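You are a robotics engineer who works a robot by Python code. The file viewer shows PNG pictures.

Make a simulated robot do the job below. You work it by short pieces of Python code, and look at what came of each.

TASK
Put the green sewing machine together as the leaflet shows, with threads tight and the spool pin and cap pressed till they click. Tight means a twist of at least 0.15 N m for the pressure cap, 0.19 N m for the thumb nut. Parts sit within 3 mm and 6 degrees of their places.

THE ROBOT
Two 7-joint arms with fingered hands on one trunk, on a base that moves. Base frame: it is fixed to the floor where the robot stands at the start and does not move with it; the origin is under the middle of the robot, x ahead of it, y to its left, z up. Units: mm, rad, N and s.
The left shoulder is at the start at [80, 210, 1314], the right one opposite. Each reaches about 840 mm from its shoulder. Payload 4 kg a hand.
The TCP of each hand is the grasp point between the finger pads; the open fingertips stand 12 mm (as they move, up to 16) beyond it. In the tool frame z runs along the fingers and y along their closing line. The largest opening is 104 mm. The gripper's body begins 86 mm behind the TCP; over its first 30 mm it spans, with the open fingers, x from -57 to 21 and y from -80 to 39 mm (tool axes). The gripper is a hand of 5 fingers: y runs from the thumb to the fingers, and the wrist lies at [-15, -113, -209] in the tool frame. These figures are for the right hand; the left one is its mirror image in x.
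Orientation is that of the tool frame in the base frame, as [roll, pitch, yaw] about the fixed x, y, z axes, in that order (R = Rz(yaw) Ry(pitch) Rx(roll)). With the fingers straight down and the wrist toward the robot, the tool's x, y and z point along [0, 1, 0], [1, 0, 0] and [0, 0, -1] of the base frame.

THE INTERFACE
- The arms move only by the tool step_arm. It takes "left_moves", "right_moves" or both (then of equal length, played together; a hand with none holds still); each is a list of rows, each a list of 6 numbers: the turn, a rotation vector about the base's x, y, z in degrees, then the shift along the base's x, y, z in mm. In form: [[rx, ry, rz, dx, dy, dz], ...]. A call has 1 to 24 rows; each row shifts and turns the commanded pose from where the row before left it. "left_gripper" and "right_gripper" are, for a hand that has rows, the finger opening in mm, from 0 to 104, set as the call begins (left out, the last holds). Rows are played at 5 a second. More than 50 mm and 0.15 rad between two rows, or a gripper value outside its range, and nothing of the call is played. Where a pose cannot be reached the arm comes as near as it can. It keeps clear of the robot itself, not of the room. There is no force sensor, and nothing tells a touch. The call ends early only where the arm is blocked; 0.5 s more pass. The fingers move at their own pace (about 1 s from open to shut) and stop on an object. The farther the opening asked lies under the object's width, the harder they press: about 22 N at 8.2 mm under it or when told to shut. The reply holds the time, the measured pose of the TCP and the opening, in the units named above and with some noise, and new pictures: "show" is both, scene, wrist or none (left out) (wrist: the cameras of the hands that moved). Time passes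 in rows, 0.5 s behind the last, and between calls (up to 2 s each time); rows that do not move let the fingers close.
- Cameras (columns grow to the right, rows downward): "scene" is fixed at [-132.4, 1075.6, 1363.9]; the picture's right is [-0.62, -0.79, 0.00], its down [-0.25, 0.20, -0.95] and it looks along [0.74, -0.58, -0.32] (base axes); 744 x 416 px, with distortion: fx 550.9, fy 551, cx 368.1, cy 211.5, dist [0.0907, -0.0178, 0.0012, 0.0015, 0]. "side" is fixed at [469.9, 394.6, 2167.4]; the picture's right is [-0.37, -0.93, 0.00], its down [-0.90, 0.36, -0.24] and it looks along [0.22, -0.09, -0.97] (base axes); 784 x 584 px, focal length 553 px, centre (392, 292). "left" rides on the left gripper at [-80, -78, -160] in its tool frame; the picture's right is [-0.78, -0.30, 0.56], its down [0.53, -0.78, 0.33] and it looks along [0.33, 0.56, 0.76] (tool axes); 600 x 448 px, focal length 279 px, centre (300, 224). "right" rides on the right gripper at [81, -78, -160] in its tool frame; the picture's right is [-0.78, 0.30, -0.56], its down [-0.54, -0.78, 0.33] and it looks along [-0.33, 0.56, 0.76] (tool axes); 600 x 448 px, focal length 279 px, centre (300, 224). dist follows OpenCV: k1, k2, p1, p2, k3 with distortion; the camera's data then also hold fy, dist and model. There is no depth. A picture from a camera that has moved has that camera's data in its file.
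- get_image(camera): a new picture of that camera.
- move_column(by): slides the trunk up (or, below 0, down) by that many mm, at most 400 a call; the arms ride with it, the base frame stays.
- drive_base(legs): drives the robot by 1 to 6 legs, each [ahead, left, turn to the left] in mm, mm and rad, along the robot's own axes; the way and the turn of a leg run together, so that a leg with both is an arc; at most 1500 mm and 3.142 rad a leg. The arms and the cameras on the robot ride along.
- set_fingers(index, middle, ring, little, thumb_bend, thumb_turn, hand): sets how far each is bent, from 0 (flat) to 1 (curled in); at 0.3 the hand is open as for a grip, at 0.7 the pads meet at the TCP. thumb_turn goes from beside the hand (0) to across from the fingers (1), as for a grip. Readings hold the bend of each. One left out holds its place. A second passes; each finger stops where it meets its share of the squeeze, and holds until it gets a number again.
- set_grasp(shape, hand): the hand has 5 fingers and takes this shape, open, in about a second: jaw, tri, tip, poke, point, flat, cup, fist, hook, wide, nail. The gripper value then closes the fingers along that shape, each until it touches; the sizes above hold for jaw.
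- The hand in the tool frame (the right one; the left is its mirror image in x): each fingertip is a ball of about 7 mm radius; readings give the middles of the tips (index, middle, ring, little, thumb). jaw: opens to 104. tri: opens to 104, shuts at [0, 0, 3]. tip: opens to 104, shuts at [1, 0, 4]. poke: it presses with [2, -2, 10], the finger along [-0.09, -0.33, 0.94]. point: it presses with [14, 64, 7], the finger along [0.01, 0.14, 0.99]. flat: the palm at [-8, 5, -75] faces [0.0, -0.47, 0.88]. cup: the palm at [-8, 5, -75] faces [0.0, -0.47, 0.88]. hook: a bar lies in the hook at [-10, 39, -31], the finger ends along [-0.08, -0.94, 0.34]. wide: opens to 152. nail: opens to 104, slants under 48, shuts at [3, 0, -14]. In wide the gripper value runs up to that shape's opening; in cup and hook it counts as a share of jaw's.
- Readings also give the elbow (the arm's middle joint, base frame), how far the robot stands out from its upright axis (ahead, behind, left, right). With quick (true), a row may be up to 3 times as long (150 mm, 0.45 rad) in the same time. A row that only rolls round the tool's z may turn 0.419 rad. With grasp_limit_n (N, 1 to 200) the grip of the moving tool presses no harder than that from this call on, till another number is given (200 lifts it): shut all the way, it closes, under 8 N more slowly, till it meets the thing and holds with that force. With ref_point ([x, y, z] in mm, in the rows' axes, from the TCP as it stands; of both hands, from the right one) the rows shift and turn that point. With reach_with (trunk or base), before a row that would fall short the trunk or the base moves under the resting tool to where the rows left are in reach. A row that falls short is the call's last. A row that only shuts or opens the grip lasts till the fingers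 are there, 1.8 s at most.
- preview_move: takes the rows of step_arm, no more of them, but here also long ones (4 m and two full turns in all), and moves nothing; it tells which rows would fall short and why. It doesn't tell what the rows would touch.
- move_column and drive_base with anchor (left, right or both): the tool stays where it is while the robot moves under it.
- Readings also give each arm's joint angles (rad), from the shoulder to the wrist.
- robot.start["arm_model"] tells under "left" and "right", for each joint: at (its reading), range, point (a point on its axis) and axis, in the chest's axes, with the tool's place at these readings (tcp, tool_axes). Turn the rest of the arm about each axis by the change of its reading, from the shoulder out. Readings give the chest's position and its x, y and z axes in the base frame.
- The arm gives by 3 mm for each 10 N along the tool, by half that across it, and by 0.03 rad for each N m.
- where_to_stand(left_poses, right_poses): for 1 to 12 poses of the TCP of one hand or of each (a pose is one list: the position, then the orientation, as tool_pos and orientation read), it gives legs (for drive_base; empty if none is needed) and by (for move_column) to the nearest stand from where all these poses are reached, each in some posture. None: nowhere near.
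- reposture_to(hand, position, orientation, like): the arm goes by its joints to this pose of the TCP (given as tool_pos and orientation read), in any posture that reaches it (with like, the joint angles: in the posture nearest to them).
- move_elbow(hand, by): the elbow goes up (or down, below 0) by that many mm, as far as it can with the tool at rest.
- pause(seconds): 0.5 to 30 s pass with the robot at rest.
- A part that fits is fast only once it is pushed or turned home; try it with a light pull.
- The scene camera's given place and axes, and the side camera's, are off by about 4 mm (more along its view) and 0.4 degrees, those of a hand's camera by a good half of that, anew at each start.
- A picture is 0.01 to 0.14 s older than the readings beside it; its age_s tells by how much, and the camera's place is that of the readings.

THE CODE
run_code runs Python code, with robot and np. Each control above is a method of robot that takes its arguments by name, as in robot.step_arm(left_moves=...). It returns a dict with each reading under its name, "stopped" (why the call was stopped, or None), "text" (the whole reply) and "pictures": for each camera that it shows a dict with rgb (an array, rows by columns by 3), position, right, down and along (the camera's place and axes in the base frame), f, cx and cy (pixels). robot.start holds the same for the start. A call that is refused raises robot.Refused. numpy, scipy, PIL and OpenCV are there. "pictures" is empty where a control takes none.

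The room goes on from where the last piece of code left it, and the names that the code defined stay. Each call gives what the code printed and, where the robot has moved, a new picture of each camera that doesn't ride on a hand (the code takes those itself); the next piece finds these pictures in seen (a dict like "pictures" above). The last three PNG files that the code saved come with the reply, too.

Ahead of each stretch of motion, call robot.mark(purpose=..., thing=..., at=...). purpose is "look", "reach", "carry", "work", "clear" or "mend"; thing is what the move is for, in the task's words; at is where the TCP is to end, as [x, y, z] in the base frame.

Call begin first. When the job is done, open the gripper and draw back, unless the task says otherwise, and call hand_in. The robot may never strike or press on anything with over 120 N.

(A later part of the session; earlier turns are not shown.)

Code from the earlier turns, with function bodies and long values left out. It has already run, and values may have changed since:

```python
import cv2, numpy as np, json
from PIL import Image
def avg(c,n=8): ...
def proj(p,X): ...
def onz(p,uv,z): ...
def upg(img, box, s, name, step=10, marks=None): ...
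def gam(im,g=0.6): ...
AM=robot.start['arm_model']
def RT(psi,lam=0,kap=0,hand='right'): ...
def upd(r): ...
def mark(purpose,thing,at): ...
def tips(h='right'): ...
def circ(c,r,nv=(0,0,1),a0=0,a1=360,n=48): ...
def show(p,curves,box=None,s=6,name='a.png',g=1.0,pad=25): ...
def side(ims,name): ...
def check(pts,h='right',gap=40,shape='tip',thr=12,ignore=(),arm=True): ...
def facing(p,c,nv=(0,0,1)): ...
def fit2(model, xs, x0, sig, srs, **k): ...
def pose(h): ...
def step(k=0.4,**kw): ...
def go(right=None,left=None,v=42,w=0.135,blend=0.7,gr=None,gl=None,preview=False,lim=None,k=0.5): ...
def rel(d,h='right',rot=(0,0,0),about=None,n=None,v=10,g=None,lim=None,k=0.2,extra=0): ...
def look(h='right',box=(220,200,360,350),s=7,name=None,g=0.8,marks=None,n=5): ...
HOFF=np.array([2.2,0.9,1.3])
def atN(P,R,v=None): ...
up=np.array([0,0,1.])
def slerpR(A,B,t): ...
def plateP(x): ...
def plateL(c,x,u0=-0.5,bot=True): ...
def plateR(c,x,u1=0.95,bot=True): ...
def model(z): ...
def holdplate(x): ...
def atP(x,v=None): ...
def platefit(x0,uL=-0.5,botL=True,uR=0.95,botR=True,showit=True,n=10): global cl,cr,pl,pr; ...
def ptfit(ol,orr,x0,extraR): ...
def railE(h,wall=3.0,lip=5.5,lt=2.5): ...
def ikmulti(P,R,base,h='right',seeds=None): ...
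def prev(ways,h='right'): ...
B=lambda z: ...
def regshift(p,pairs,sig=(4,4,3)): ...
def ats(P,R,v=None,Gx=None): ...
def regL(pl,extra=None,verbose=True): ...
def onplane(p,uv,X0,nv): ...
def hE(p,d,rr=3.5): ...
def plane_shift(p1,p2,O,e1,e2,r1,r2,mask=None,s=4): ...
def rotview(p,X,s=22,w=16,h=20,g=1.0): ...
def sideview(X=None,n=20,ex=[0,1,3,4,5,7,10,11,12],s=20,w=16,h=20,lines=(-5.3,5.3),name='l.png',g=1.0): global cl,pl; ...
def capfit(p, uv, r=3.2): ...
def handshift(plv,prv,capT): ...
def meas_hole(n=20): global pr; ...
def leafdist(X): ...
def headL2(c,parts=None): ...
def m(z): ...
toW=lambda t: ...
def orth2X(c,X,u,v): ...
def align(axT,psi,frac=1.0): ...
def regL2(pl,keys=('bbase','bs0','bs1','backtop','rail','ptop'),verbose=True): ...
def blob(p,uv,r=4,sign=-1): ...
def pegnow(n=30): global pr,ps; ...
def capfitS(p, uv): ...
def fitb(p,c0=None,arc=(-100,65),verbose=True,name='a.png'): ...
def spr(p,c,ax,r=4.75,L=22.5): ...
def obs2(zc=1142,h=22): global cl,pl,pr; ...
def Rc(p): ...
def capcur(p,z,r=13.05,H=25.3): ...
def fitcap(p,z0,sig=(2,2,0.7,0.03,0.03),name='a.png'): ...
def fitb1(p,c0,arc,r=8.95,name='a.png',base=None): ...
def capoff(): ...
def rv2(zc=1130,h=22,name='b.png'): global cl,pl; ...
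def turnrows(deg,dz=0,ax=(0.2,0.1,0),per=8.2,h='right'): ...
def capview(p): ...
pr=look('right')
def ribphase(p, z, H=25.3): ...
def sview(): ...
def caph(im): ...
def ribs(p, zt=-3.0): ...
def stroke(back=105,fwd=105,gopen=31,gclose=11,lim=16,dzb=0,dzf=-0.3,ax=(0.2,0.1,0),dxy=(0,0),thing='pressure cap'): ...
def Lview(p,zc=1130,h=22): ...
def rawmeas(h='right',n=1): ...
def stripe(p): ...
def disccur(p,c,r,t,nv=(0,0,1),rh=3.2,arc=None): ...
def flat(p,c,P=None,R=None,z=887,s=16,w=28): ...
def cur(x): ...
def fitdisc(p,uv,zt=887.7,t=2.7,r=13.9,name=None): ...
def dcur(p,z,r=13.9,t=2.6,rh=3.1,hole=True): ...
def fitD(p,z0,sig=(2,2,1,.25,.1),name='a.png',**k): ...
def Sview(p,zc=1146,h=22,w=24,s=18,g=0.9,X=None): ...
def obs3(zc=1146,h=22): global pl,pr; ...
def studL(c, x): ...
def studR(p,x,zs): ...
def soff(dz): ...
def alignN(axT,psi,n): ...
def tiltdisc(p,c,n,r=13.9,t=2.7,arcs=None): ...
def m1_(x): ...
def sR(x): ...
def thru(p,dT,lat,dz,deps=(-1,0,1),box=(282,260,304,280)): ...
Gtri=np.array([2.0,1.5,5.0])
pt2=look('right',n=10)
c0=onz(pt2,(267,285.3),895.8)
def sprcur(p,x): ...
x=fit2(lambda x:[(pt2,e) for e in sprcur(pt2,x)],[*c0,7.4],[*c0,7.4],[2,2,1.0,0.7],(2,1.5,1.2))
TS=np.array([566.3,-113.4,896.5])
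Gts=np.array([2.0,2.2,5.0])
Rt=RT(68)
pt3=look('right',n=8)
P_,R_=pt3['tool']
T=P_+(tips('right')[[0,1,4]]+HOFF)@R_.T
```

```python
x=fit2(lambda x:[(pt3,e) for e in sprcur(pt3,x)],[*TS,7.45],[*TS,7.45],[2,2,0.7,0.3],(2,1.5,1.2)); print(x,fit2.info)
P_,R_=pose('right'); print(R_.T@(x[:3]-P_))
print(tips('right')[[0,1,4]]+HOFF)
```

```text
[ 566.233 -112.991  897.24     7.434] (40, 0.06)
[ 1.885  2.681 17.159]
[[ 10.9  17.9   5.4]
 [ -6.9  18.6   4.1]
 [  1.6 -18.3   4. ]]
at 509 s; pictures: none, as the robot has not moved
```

```python
rel([0,0.1,-13.5],n=3,k=0.1)
print(tips('right')[[0,1,4]])
pt4=look('right',n=8)
x=fit2(lambda x:[(pt4,e) for e in sprcur(pt4,x)],[566.2,-113,897.2,7.45],[566.2,-113,897.2,7.45],[2,2,0.7,0.3],(2,1.5,1.2)); print(x,fit2.info)
P_,R_=pt4['tool']; T=P_+(tips('right')[[0,1,4]]+HOFF)@R_.T; print(R_.T@(x[:3]-P_))
upg(gam(pt4['rgb'],0.7),(250,230,330,310),11,'a.png',marks=proj(pt4,np.vstack([T]+[c[0] for c in sprcur(pt4,x)])))
```

```text
est [ 566.9 -116.   900.8] dev [-0.7  0.7 -0.6] [ 0.19 -0.04 -0.05] gap 20.6
[[  8.3  15.8   3.3]
 [ -9.2  15.3   4.5]
 [ -0.5 -18.    3.3]]
[ 566.197 -113.28   896.756    7.575] (39, 0.24)
[1.675 2.274 4.08 ]
at 510 s; pictures: scene, side, a.png
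```

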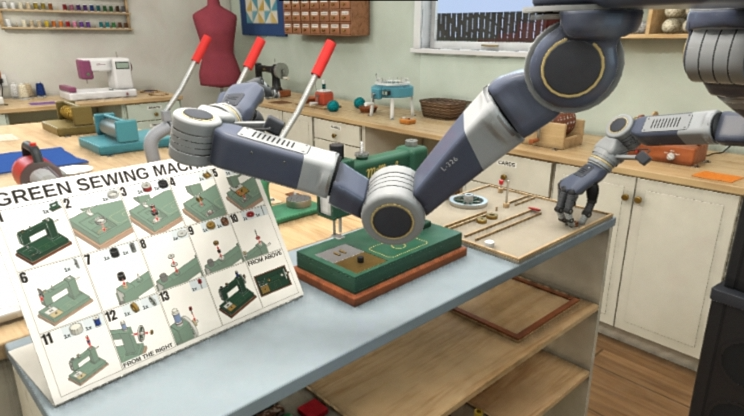

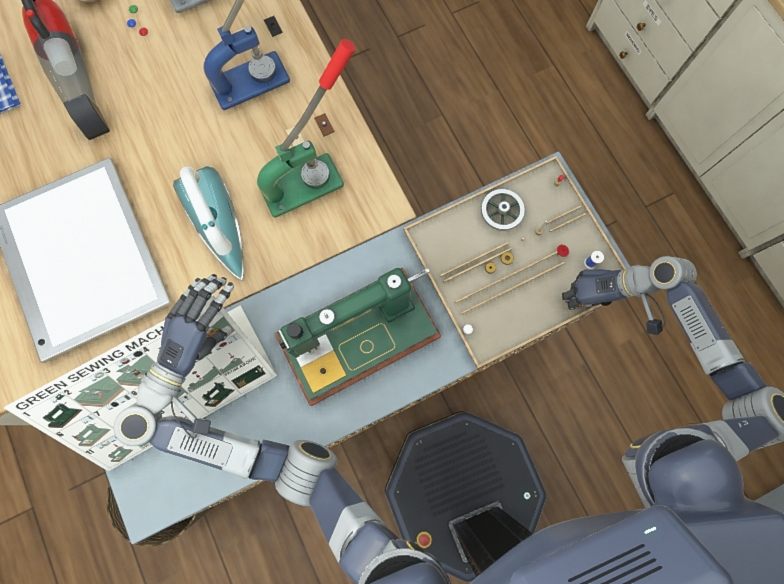

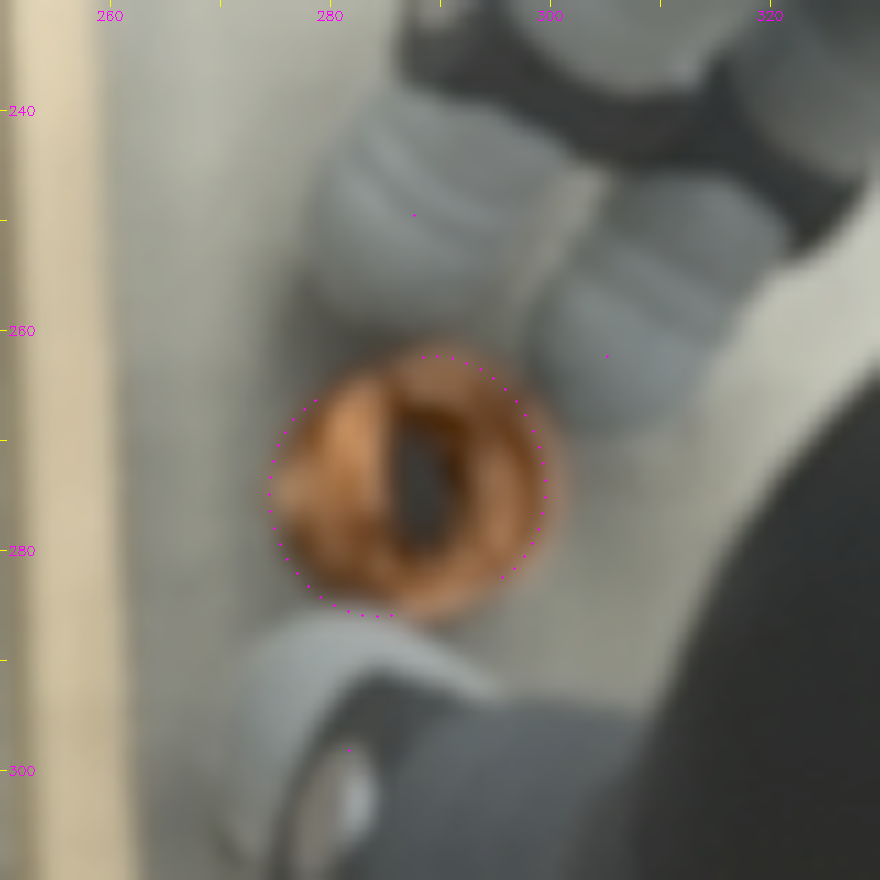

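```python
rel([0,0,-1.0],n=1,g=8,lim=3,k=0,extra=4)
print(tips('right')[[0,1,4]])
pt5=look('right',n=8)
x=fit2(lambda x:[(pt5,e) for e in sprcur(pt5,x)],[566.2,-113,897.5,7.45],[566.2,-113,897.5,7.45],[2,2,0.7,0.3],(2,1.5,1.2)); print(x,fit2.info)
P_,R_=pt5['tool']; T=P_+(tips('right')[[0,1,4]]+HOFF)@R_.T; print(R_.T@(x[:3]-P_))
upg(gam(pt5['rgb'],0.7),(250,230,330,310),11,'a.png',marks=proj(pt5,np.vstack([T]+[c[0] for c in sprcur(pt5,x)])))
```

```text
est [ 566.9 -116.   899.8] dev [ 0.7  0.7 -0.1] [0.12 0.03 0.01] gap 14.3
[[  9.   11.4   2.6]
 [ -8.9  11.1   2.8]
 [ -0.2 -12.4   1.8]]
[ 565.879 -113.154  898.544    7.384] (32, 0.3)
[2.016 2.273 1.291]
at 512 s; pictures: scene, side, a.png
```

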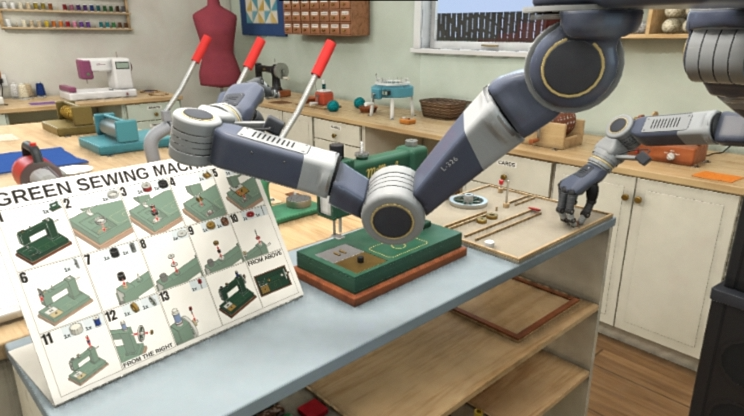

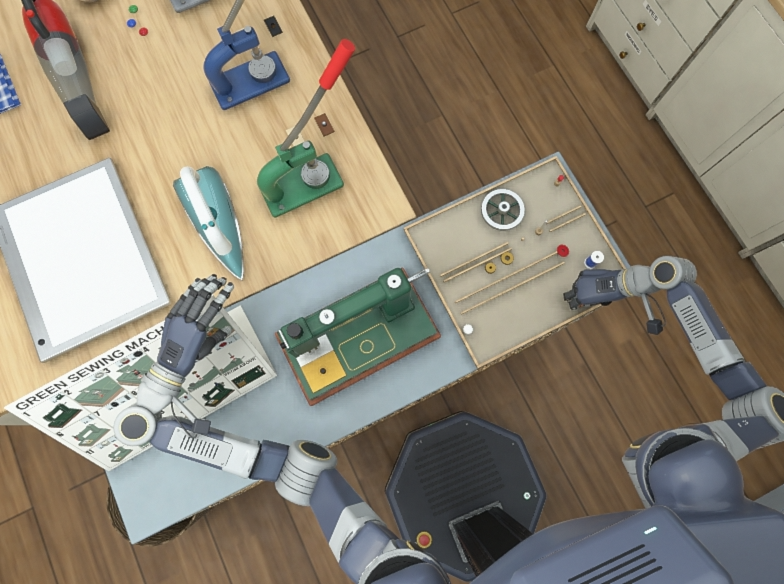

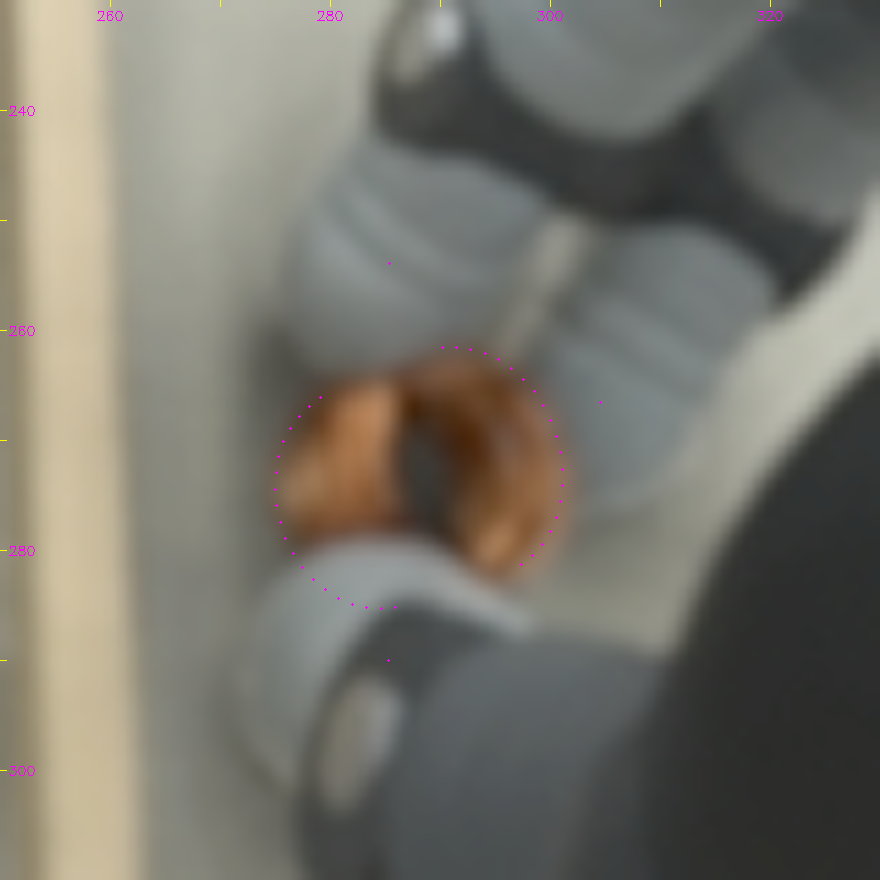

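```python
Rp=RT(20)
STt=np.array([702.9,438.6,1145.0])
mark('carry','copper tension spring',[*STt[:2],1140])
rel([0,0,26],n=4,k=0.1)
print(tips('right')[[0,1,4]])
pt6=look('right',n=8)
ims=[upg(gam(p['rgb'],0.7),(255,240,325,305),11,None) for p in (pt5,pt6)]
side(ims,'a.png')
```

```text
est [ 566.9 -115.9  926. ] dev [-0.2  0.8  1.2] [ 0.11  0.09 -0.02] gap 13.2
[[  9.   11.4   2.6]
 [ -8.9  11.5   3.6]
 [ -0.2 -12.4   1.8]]
at 513 s; pictures: scene, side, a.png
```

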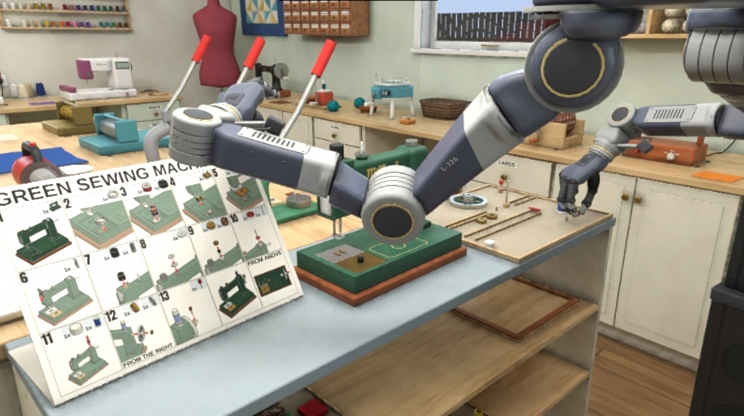

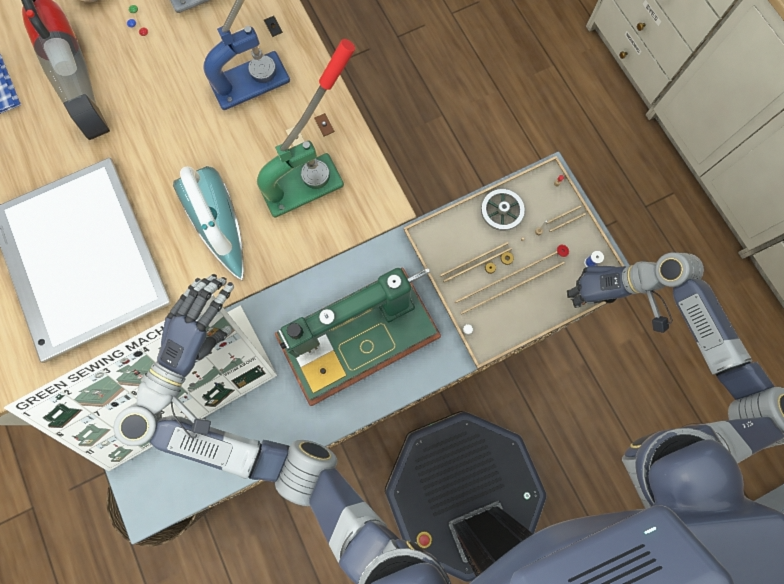

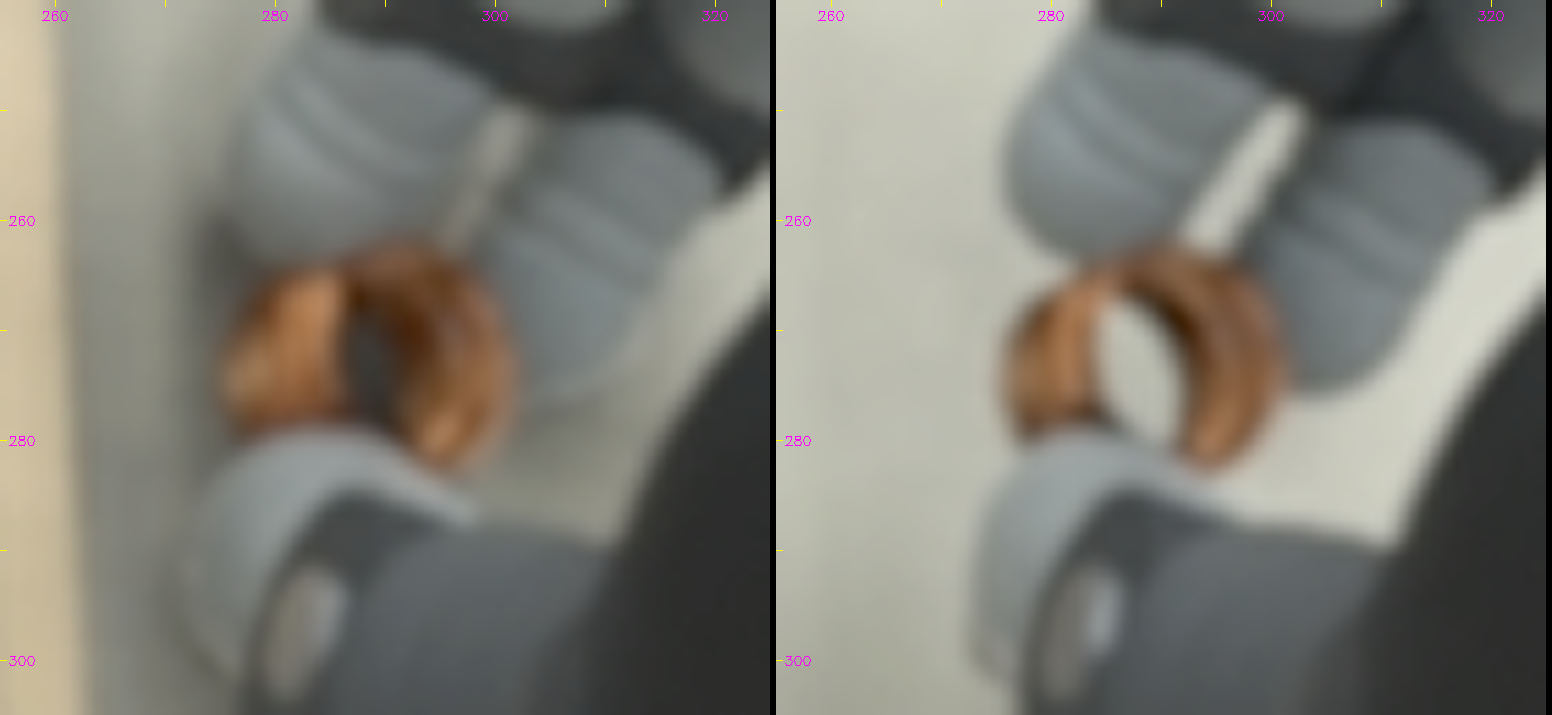

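```python
Rp=RT(21)
Gsp=np.array([-0.2,1.4,14.0])
P0,R0=pose('right')
Pend=np.array([702.9,438.6,1148+6])-Rp@Gsp
ways=[(P0+[8,25,110],slerpR(R0,Rp,0.15),36),(np.array([630,170,1205.]),slerpR(R0,Rp,0.6),42),(Pend+[-6,-30,28],Rp,36),(Pend,Rp,12)]
pts=go(right=ways,preview=True)
check(pts['right'],gap=14,shape='tip',thr=25)
```

```text
23 every row is in reach
right 
clear 23 ikerr 0.0 {'index/stud': (np.float64(10.8), 22), 'thumb/stud': (np.float64(13.6), 22)} [-0.21  1.77 -1.66  1.11  1.24 -1.23  1.05]
at 513 s; pictures: scene, side
```

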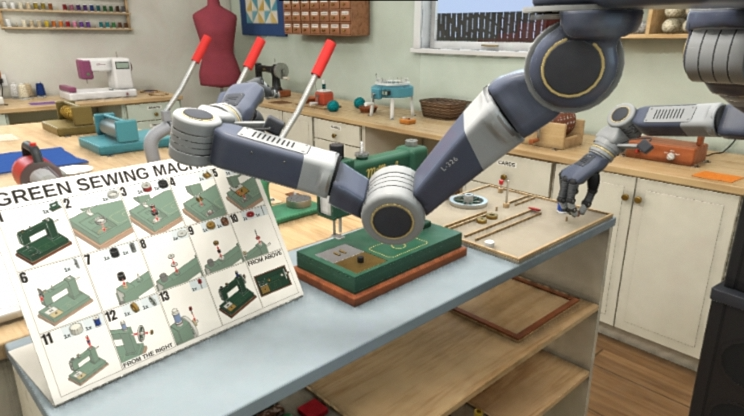

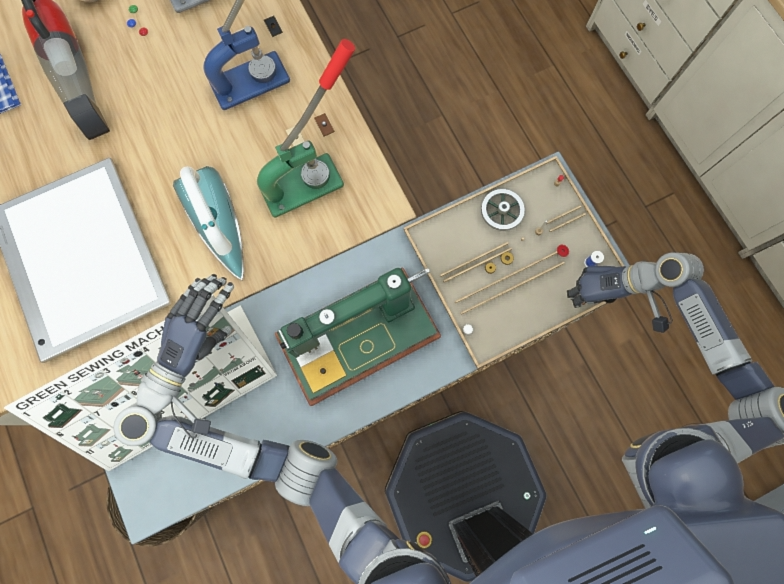

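```python
go(right=ways,k=0.3)
print(tips('right')[[0,1,4]])
obs3(1150,22)
upg(gam(pr['rgb'],0.7),(255,240,325,305),11,'a.png')
```

```text
right n 23 at [ 700.4  438.9 1167.9] err [-1.1  0.7 -0.1] [ 0.05 -0.06  0.35] gap 8.6 q [-0.21  1.78 -1.65  1.13  1.24 -1.24  1.06] elb [ 548.   85. 1379.]
[[  8.8  10.6   4.8]
 [ -9.4  11.1   3.9]
 [ -0.6 -12.1   3. ]]
at 518 s; pictures: scene, side, b.png, a.png
```

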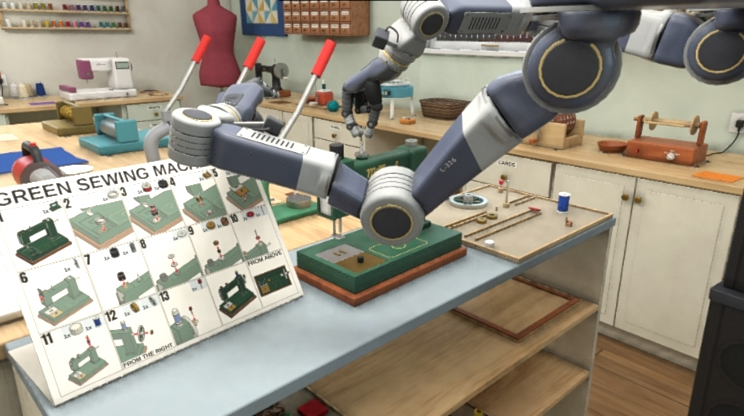

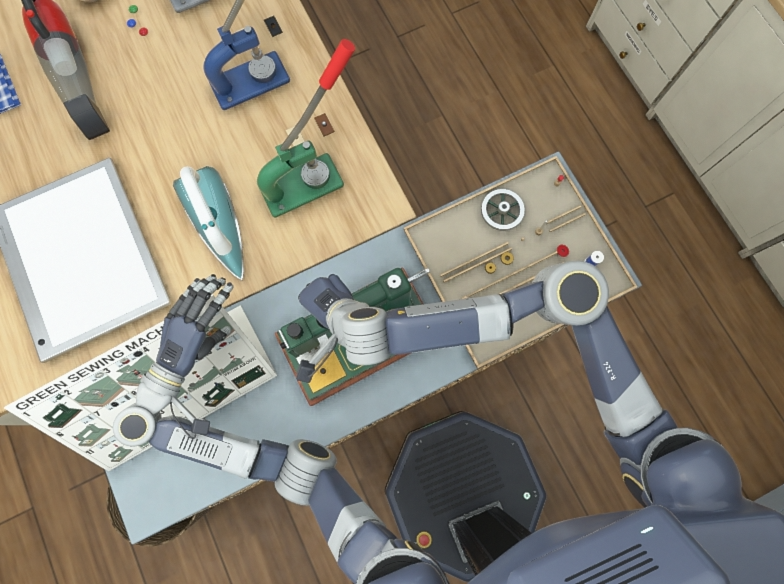

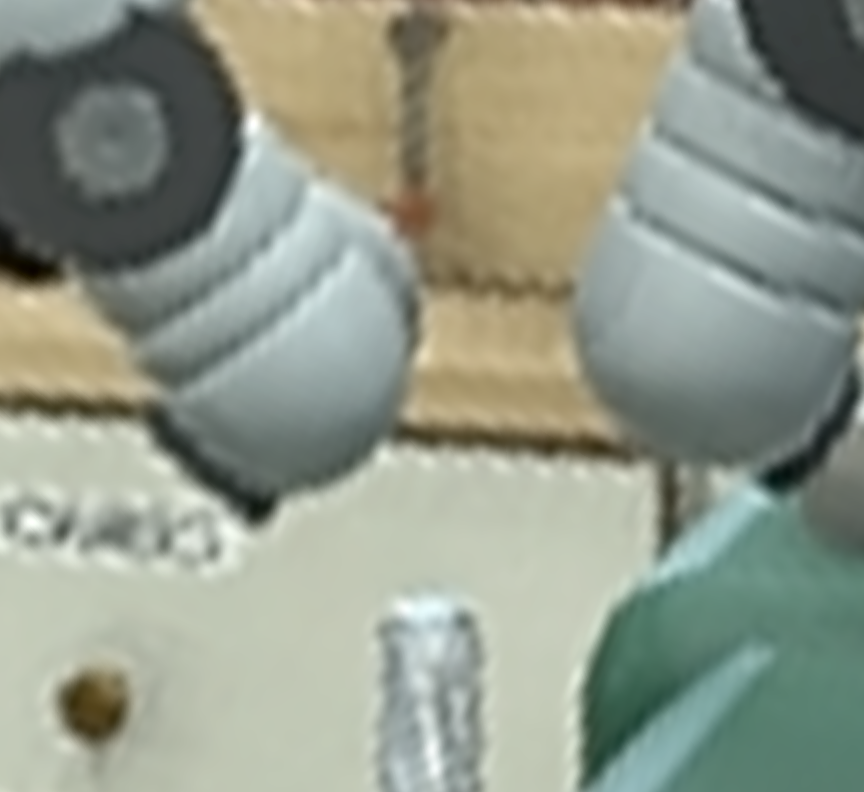

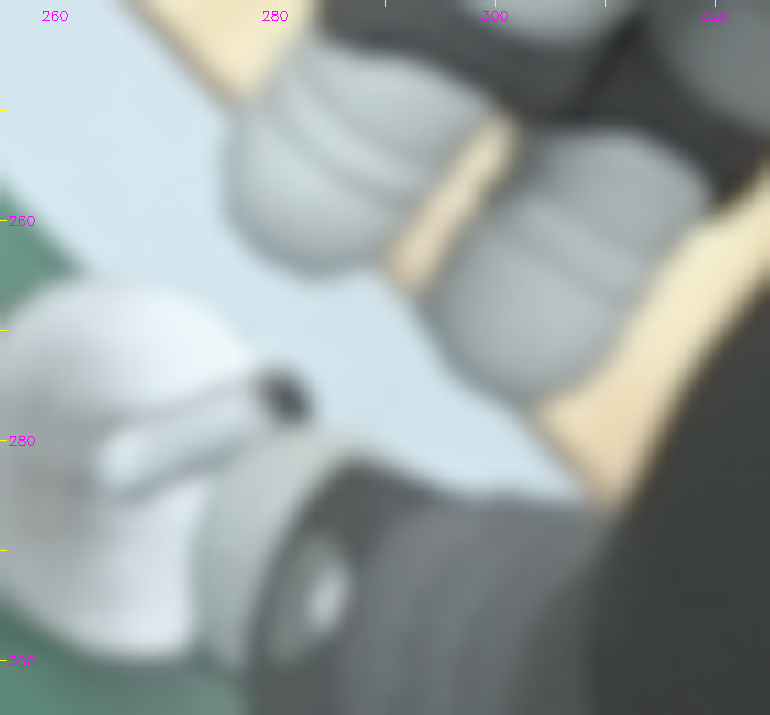

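```python
ps=avg('scene',12); po=avg('side',12)
upg(gam(ps['rgb'],0.9),(520,180,620,250),10,'a.png')
upg(gam(po['rgb'],0.9),(480,230,660,380),6,'b.png')
Image.fromarray(gam(pr['rgb'],0.8)).resize((1200,896),Image.LANCZOS).save('c.png')
print(proj(ps,[[566,-113,890]]),proj(po,[[566,-113,890]]))
```

```text
[[574.029 226.285]] [[576.572 305.307]]
at 518 s; pictures: a.png, b.png, c.png
```

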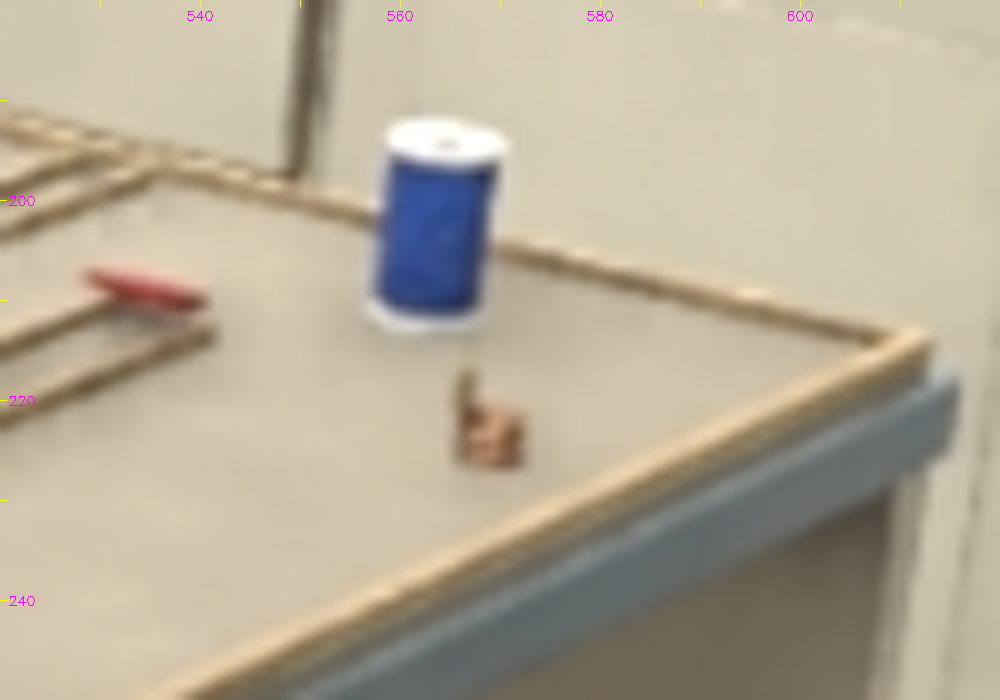

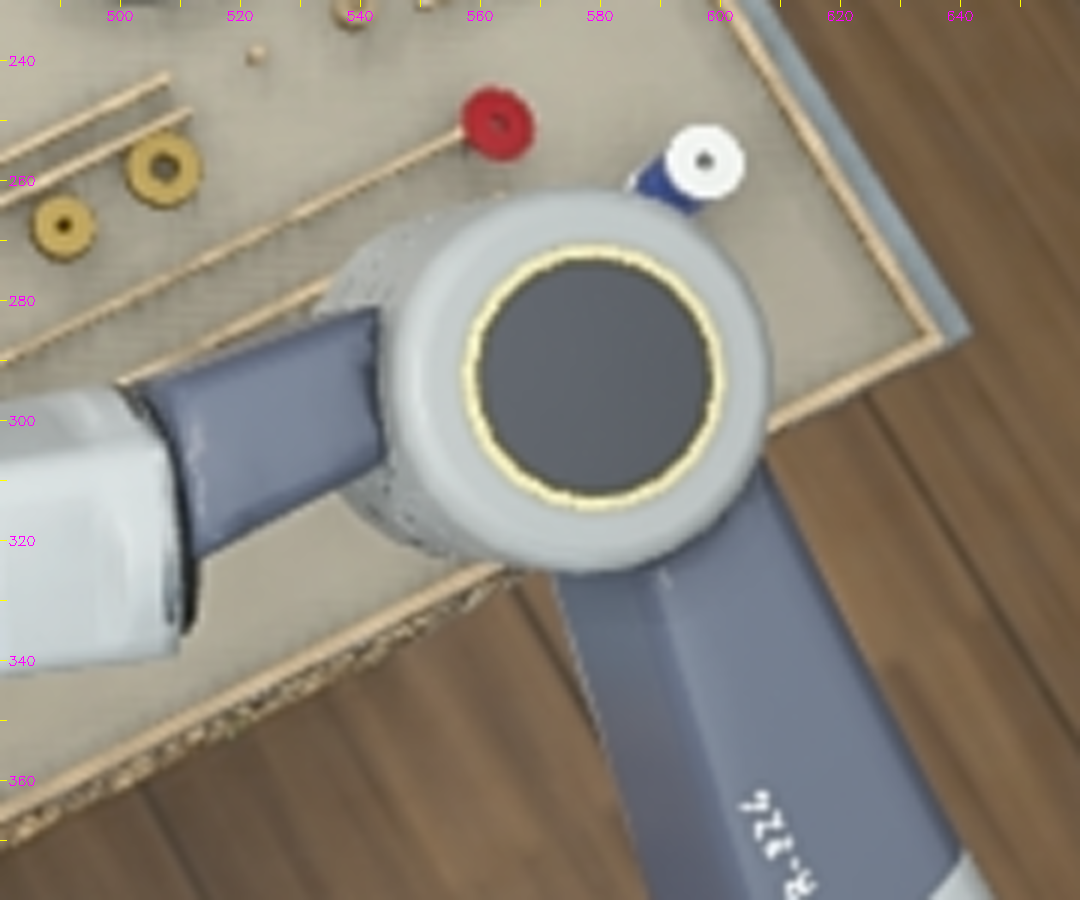

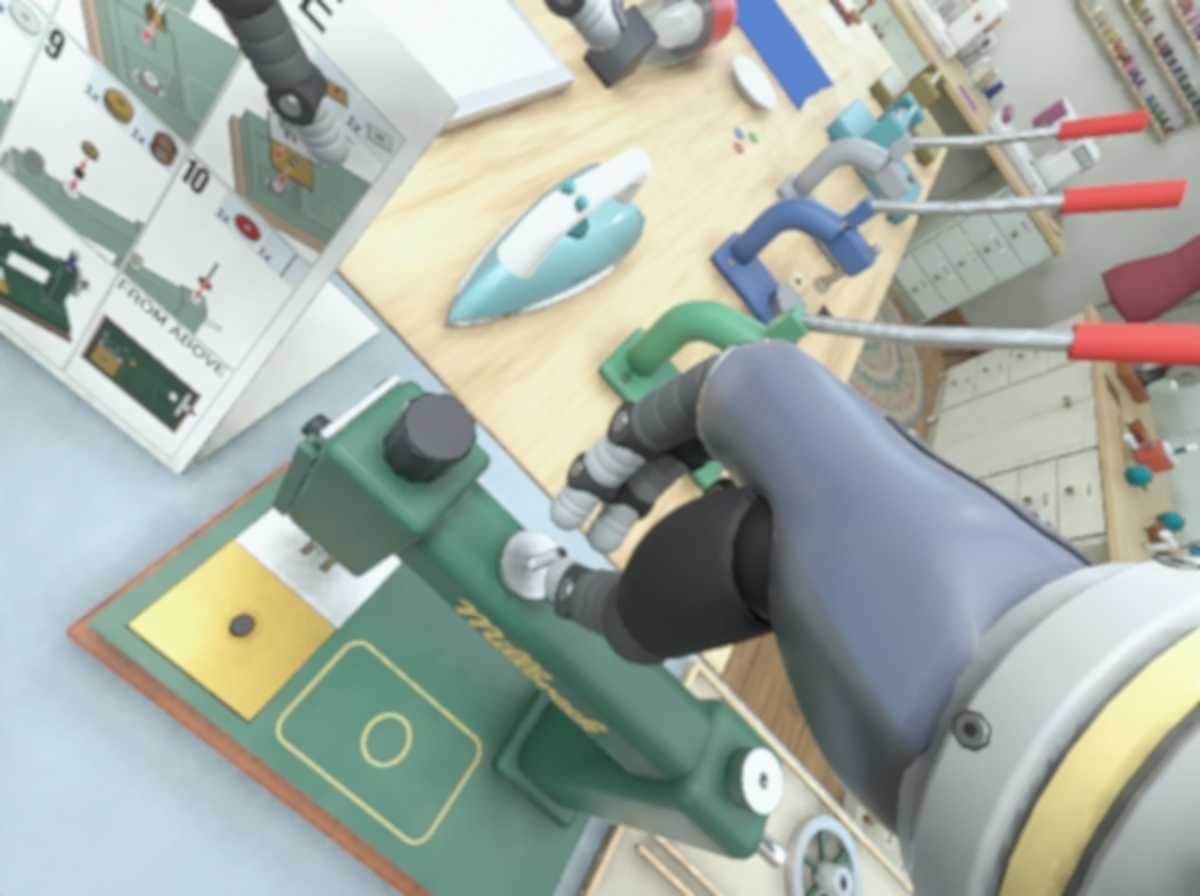

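```python
pp=proj(ps,[[604,-131,885],[604,-131,905],[649.5,-185.5,933.7],[701.8,-134.7,890]]); print(pp)
off=np.array([564.7,194.3])-pp[2]; print(off, np.array([554-19.5,209.0])-pp[3])
Xs=onz(ps,np.array([569.2,223.8])-off,891); print(Xs, onz(ps,np.array([566.5,225.5])-off,885))
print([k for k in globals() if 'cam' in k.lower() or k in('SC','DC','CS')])
```

```text
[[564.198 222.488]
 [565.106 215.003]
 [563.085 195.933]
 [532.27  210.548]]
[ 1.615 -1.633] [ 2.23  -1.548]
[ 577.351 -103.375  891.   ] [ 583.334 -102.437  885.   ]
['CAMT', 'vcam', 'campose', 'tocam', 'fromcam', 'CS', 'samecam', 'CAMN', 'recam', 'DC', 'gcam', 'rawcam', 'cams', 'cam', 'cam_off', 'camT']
at 518 s; pictures: none, as the robot has not moved
```

```python
P0,R0=pose('right')
for psi in (68,72,76,80):
    Rn=RT(psi); Pn=atN([576,-103,885],Rn)[0]
    print(psi,end=' '); prev([(np.array([630,170,1205.]),slerpR(R0,Rn,0.4)),(Pn+[8,25,150],slerpR(R0,Rn,0.85)),(Pn+40*up,Rn),(Pn,Rn)])
print(AM['right']['range'])
```

```text
68 every row is in reach
right 
72 every row is in reach
right 
76 every row is in reach
right 
80 every row is in reach
right 
[[-1.8675, 1.8675], [-1.15192, 2.16421], [-2.56563, 2.56563], [0.03491, 2.56563], [-2.86234, 2.86234], [-2.00713, 2.00713], [-3.00197, 3.00197]]
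at 518 s; pictures: scene, side
```

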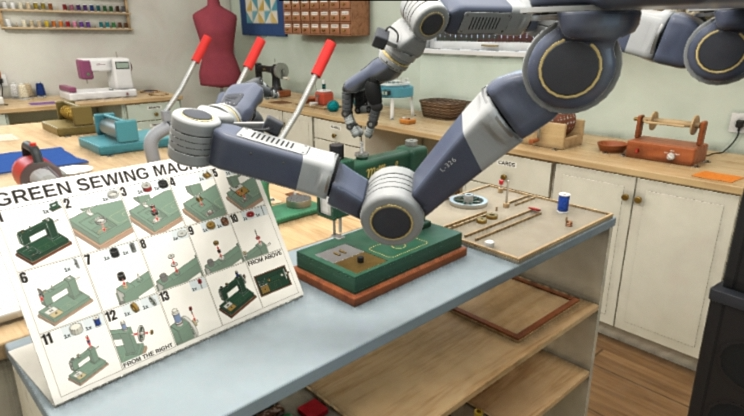

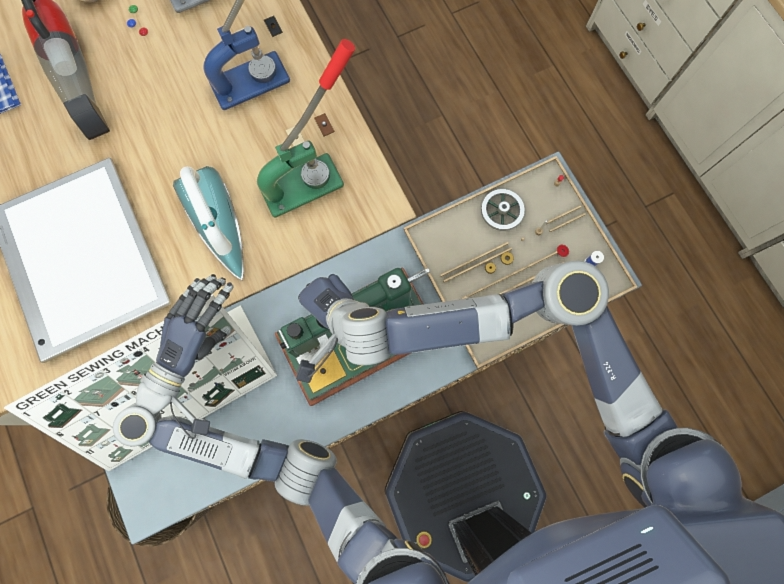

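```python
Rn=RT(78); Pn=atN([576,-103,885],Rn)[0]
ways=[(P0+[-8,-35,22],R0,30),(np.array([630,170,1195.]),slerpR(R0,Rn,0.45),44),(Pn+[8,25,150],slerpR(R0,Rn,0.9),44),(Pn+36*up,Rn,26)]
pts=go(right=ways,preview=True); check(pts['right'],gap=30,shape='tip',thr=15)
mark('mend','copper tension spring',Pn)
r=upd(robot.set_grasp(shape='nail',hand='right'))
go(right=ways,gr=27,lim=200,k=0.3)
print(tips('right')[[0,1,4]])
pt7=look('right',n=8)
upg(gam(pt7['rgb'],0.7),(220,210,350,340),7,'a.png')
```

```text
20 every row is in reach
right 
clear 20 ikerr 0.0 {'thumb/tspring': (np.float64(6.5), 19)} [ 1.44  1.08 -1.66  1.31  1.77 -1.32 -1.56]
right n 20 at [ 581.9 -104.9  916.5] err [ 1.9 -1.3  0.3] [ 0.27  0.2  -0.18] gap 26.8 q [ 1.43  1.07 -1.64  1.31  1.76 -1.33 -1.56] elb [ 274. -221. 1171.]
[[  1.4  19.9 -13.6]
 [ -8.9  -4.6 -47. ]
 [  2.  -20.7 -15.6]]
at 524 s; pictures: scene, side, a.png
```

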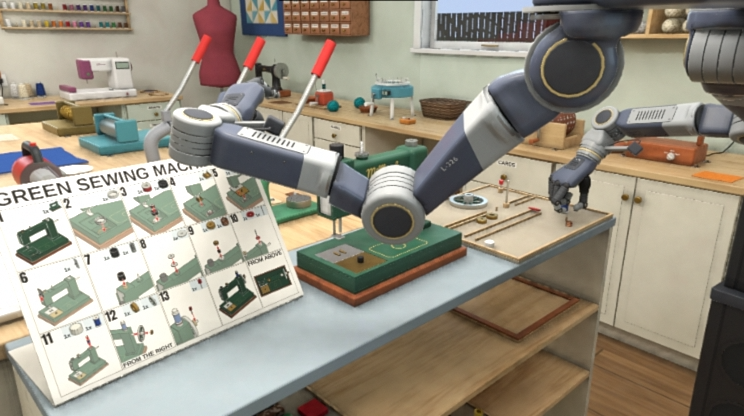

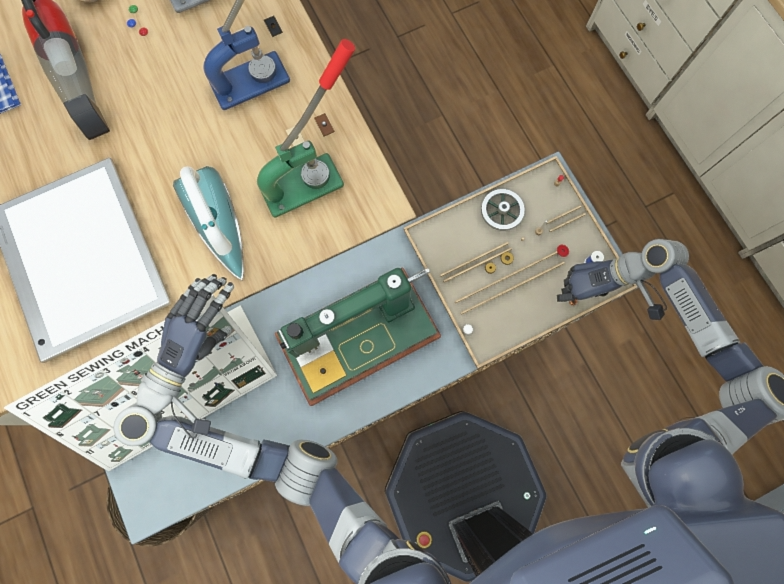

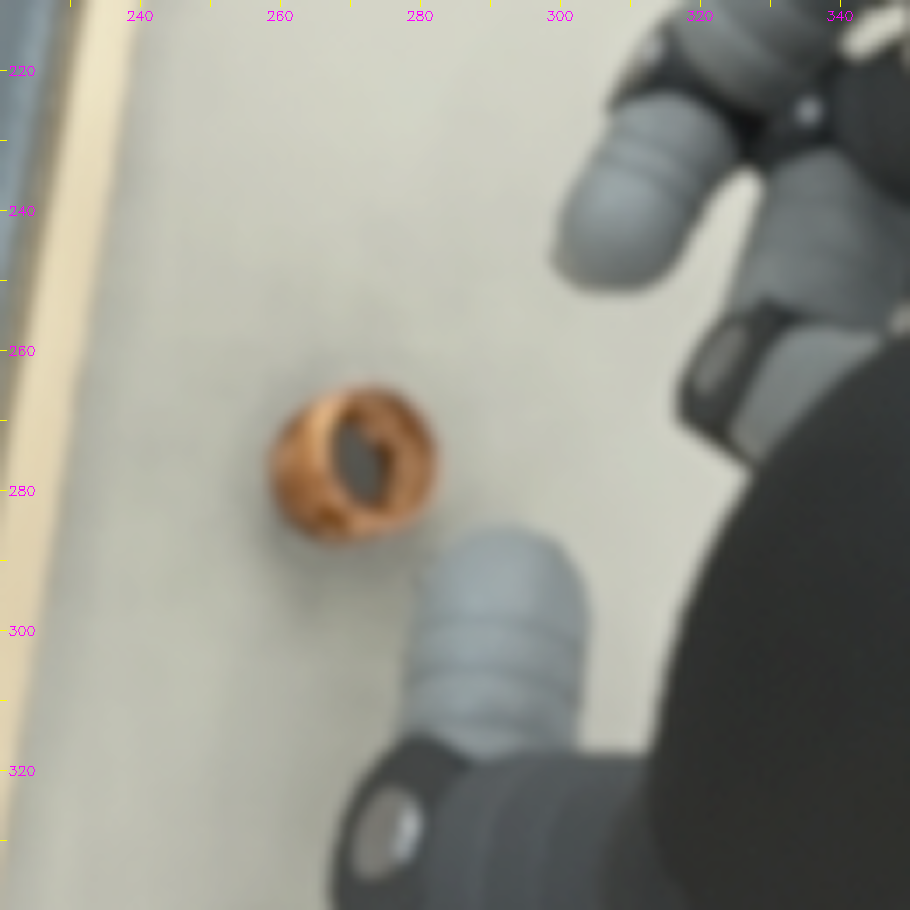

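```python
c0=onz(pt7,(273.8,275.3),896.5); print(c0)
x=fit2(lambda x:[(pt7,e) for e in sprcur(pt7,x)],[*c0,7.45],[*c0,7.45],[2,2,1.0,0.3],(2,1.5,1.2)); print(x,fit2.info)
TS=x[:3].copy()
print([onz(pt7,uv,889).round(1) for uv in ((239.5,210),(231,270),(222.5,330))])
P_,R_=pose('right'); print(R_.T@(TS-P_),P_)
T=P_+(tips('right')[[0,4]]+HOFF)@R_.T
upg(gam(pt7['rgb'],0.7),(220,210,350,340),7,'a.png',marks=proj(pt7,np.vstack([T]+[c[0] for c in sprcur(pt7,x)])))
```

```text
[ 573.953 -101.731  896.5  ]
[ 573.785 -101.727  897.287    7.442] (40, 0.08)
[array([538.5, -57.7, 889. ]), array([ 543.9, -105.1,  889. ]), array([ 548.4, -144.5,  889. ])]
[ 7.05   0.732 19.016] [ 580.546 -103.942  916.294]
at 524 s; pictures: a.png
```

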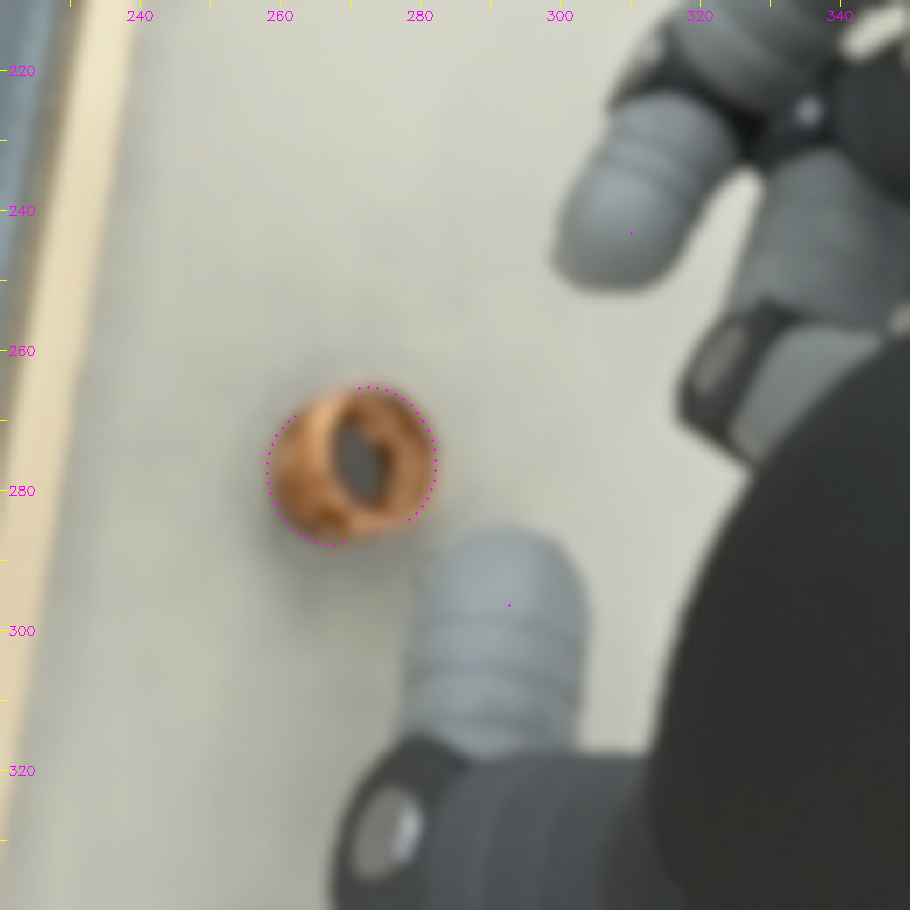

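```python
GNs=np.array([4.7,0.2,-4.8])
tg=np.r_[TS[:2],885]-Rn@GNs
go(right=[(tg+14*up,Rn,11),(tg+2.0*up,Rn,7)],k=0.1)
print(tips('right')[[0,4]],step.dev)
pt8=look('right',n=8)
x=fit2(lambda x:[(pt8,e) for e in sprcur(pt8,x)],[*TS,7.45],[*TS,7.45],[2,2,0.7,0.3],(2,1.5,1.2)); print(x,fit2.info)
P_,R_=pt8['tool']; T=P_+(tips('right')[[0,4]]+HOFF)@R_.T; print(R_.T@(x[:3]-P_))
upg(gam(pt8['rgb'],0.7),(260,220,340,320),9,'a.png',marks=proj(pt8,np.vstack([T]+[c[0] for c in sprcur(pt8,x)])))
```

```text
right n 6 at [ 578.  -103.8  881.5] err [-0.3 -0.9 -0.7] [ 0.07 -0.1   0.28] gap 26.8 q [ 1.43  1.01 -1.67  1.25  1.72 -1.3  -1.62] elb [ 274. -211. 1156.]
[[  1.4  19.9 -13.6]
 [  2.  -20.7 -15.6]] [-0.292 -0.86  -0.717]
[ 575.235 -102.195  896.729    7.469] (32, 0.15)
[  3.171   0.138 -14.602]
at 525 s; pictures: scene, side, a.png
```

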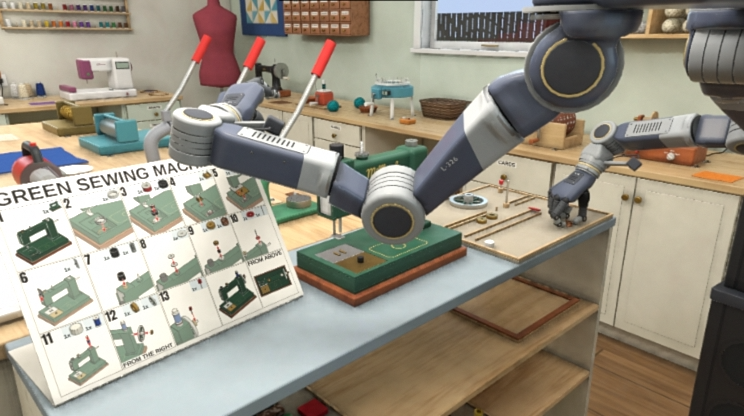

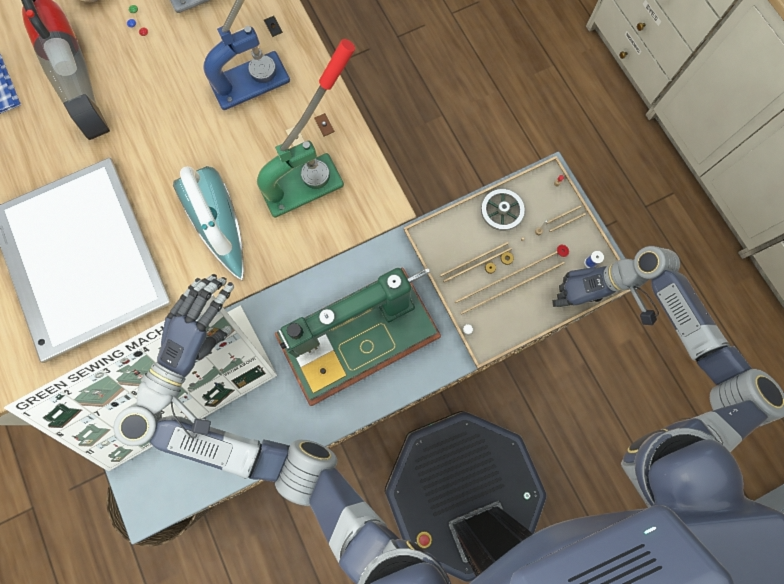

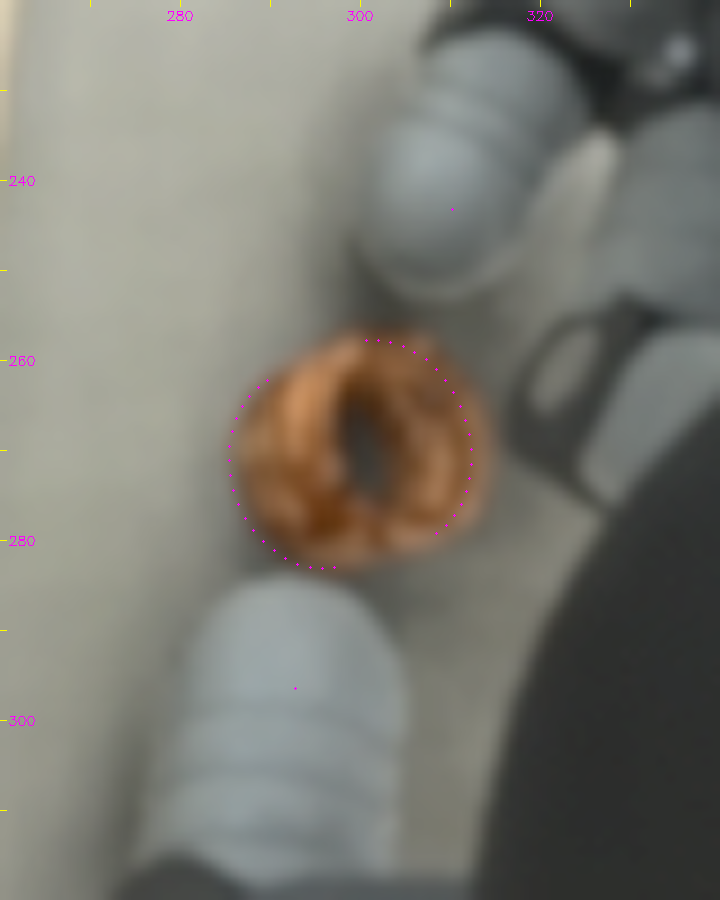

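```python
def sprcur2(p,x):
    c=np.array([x[0],x[1],x[2]]); f=facing(p,c); r=x[3]
    cb=np.array([x[0],x[1],x[4]])
    return [circ(c-1*up,r,(0,0,1),f+100,f+260,20),circ(cb+1*up,r,(0,0,1),f-80,f+80,20)]
ims=[]
for zf in (885,886.5):
    x0=[574.5,-102,899+zf-885,7.5,zf]
    x=fit2(lambda x:[(pt8,e) for e in sprcur2(pt8,x)],x0,x0,[2,2,2,0.3,0.01],(2,1.5,1.2)); print(x,fit2.info,R_.T@(x[:3]-P_))
    ims.append(upg(gam(pt8['rgb'],0.7),(270,230,330,310),11,None,marks=proj(pt8,np.vstack([T]+[c[0] for c in sprcur2(pt8,x)]))))
side(ims,'a.png')
```

```text
[ 575.287 -102.33   899.295    7.425  885.   ] (35, 0.21) [  3.091   0.017 -17.168]
[ 574.835 -102.933  899.695    7.745  886.5  ] (39, 0.2) [  3.409  -0.667 -17.567]
at 525 s; pictures: a.png
```

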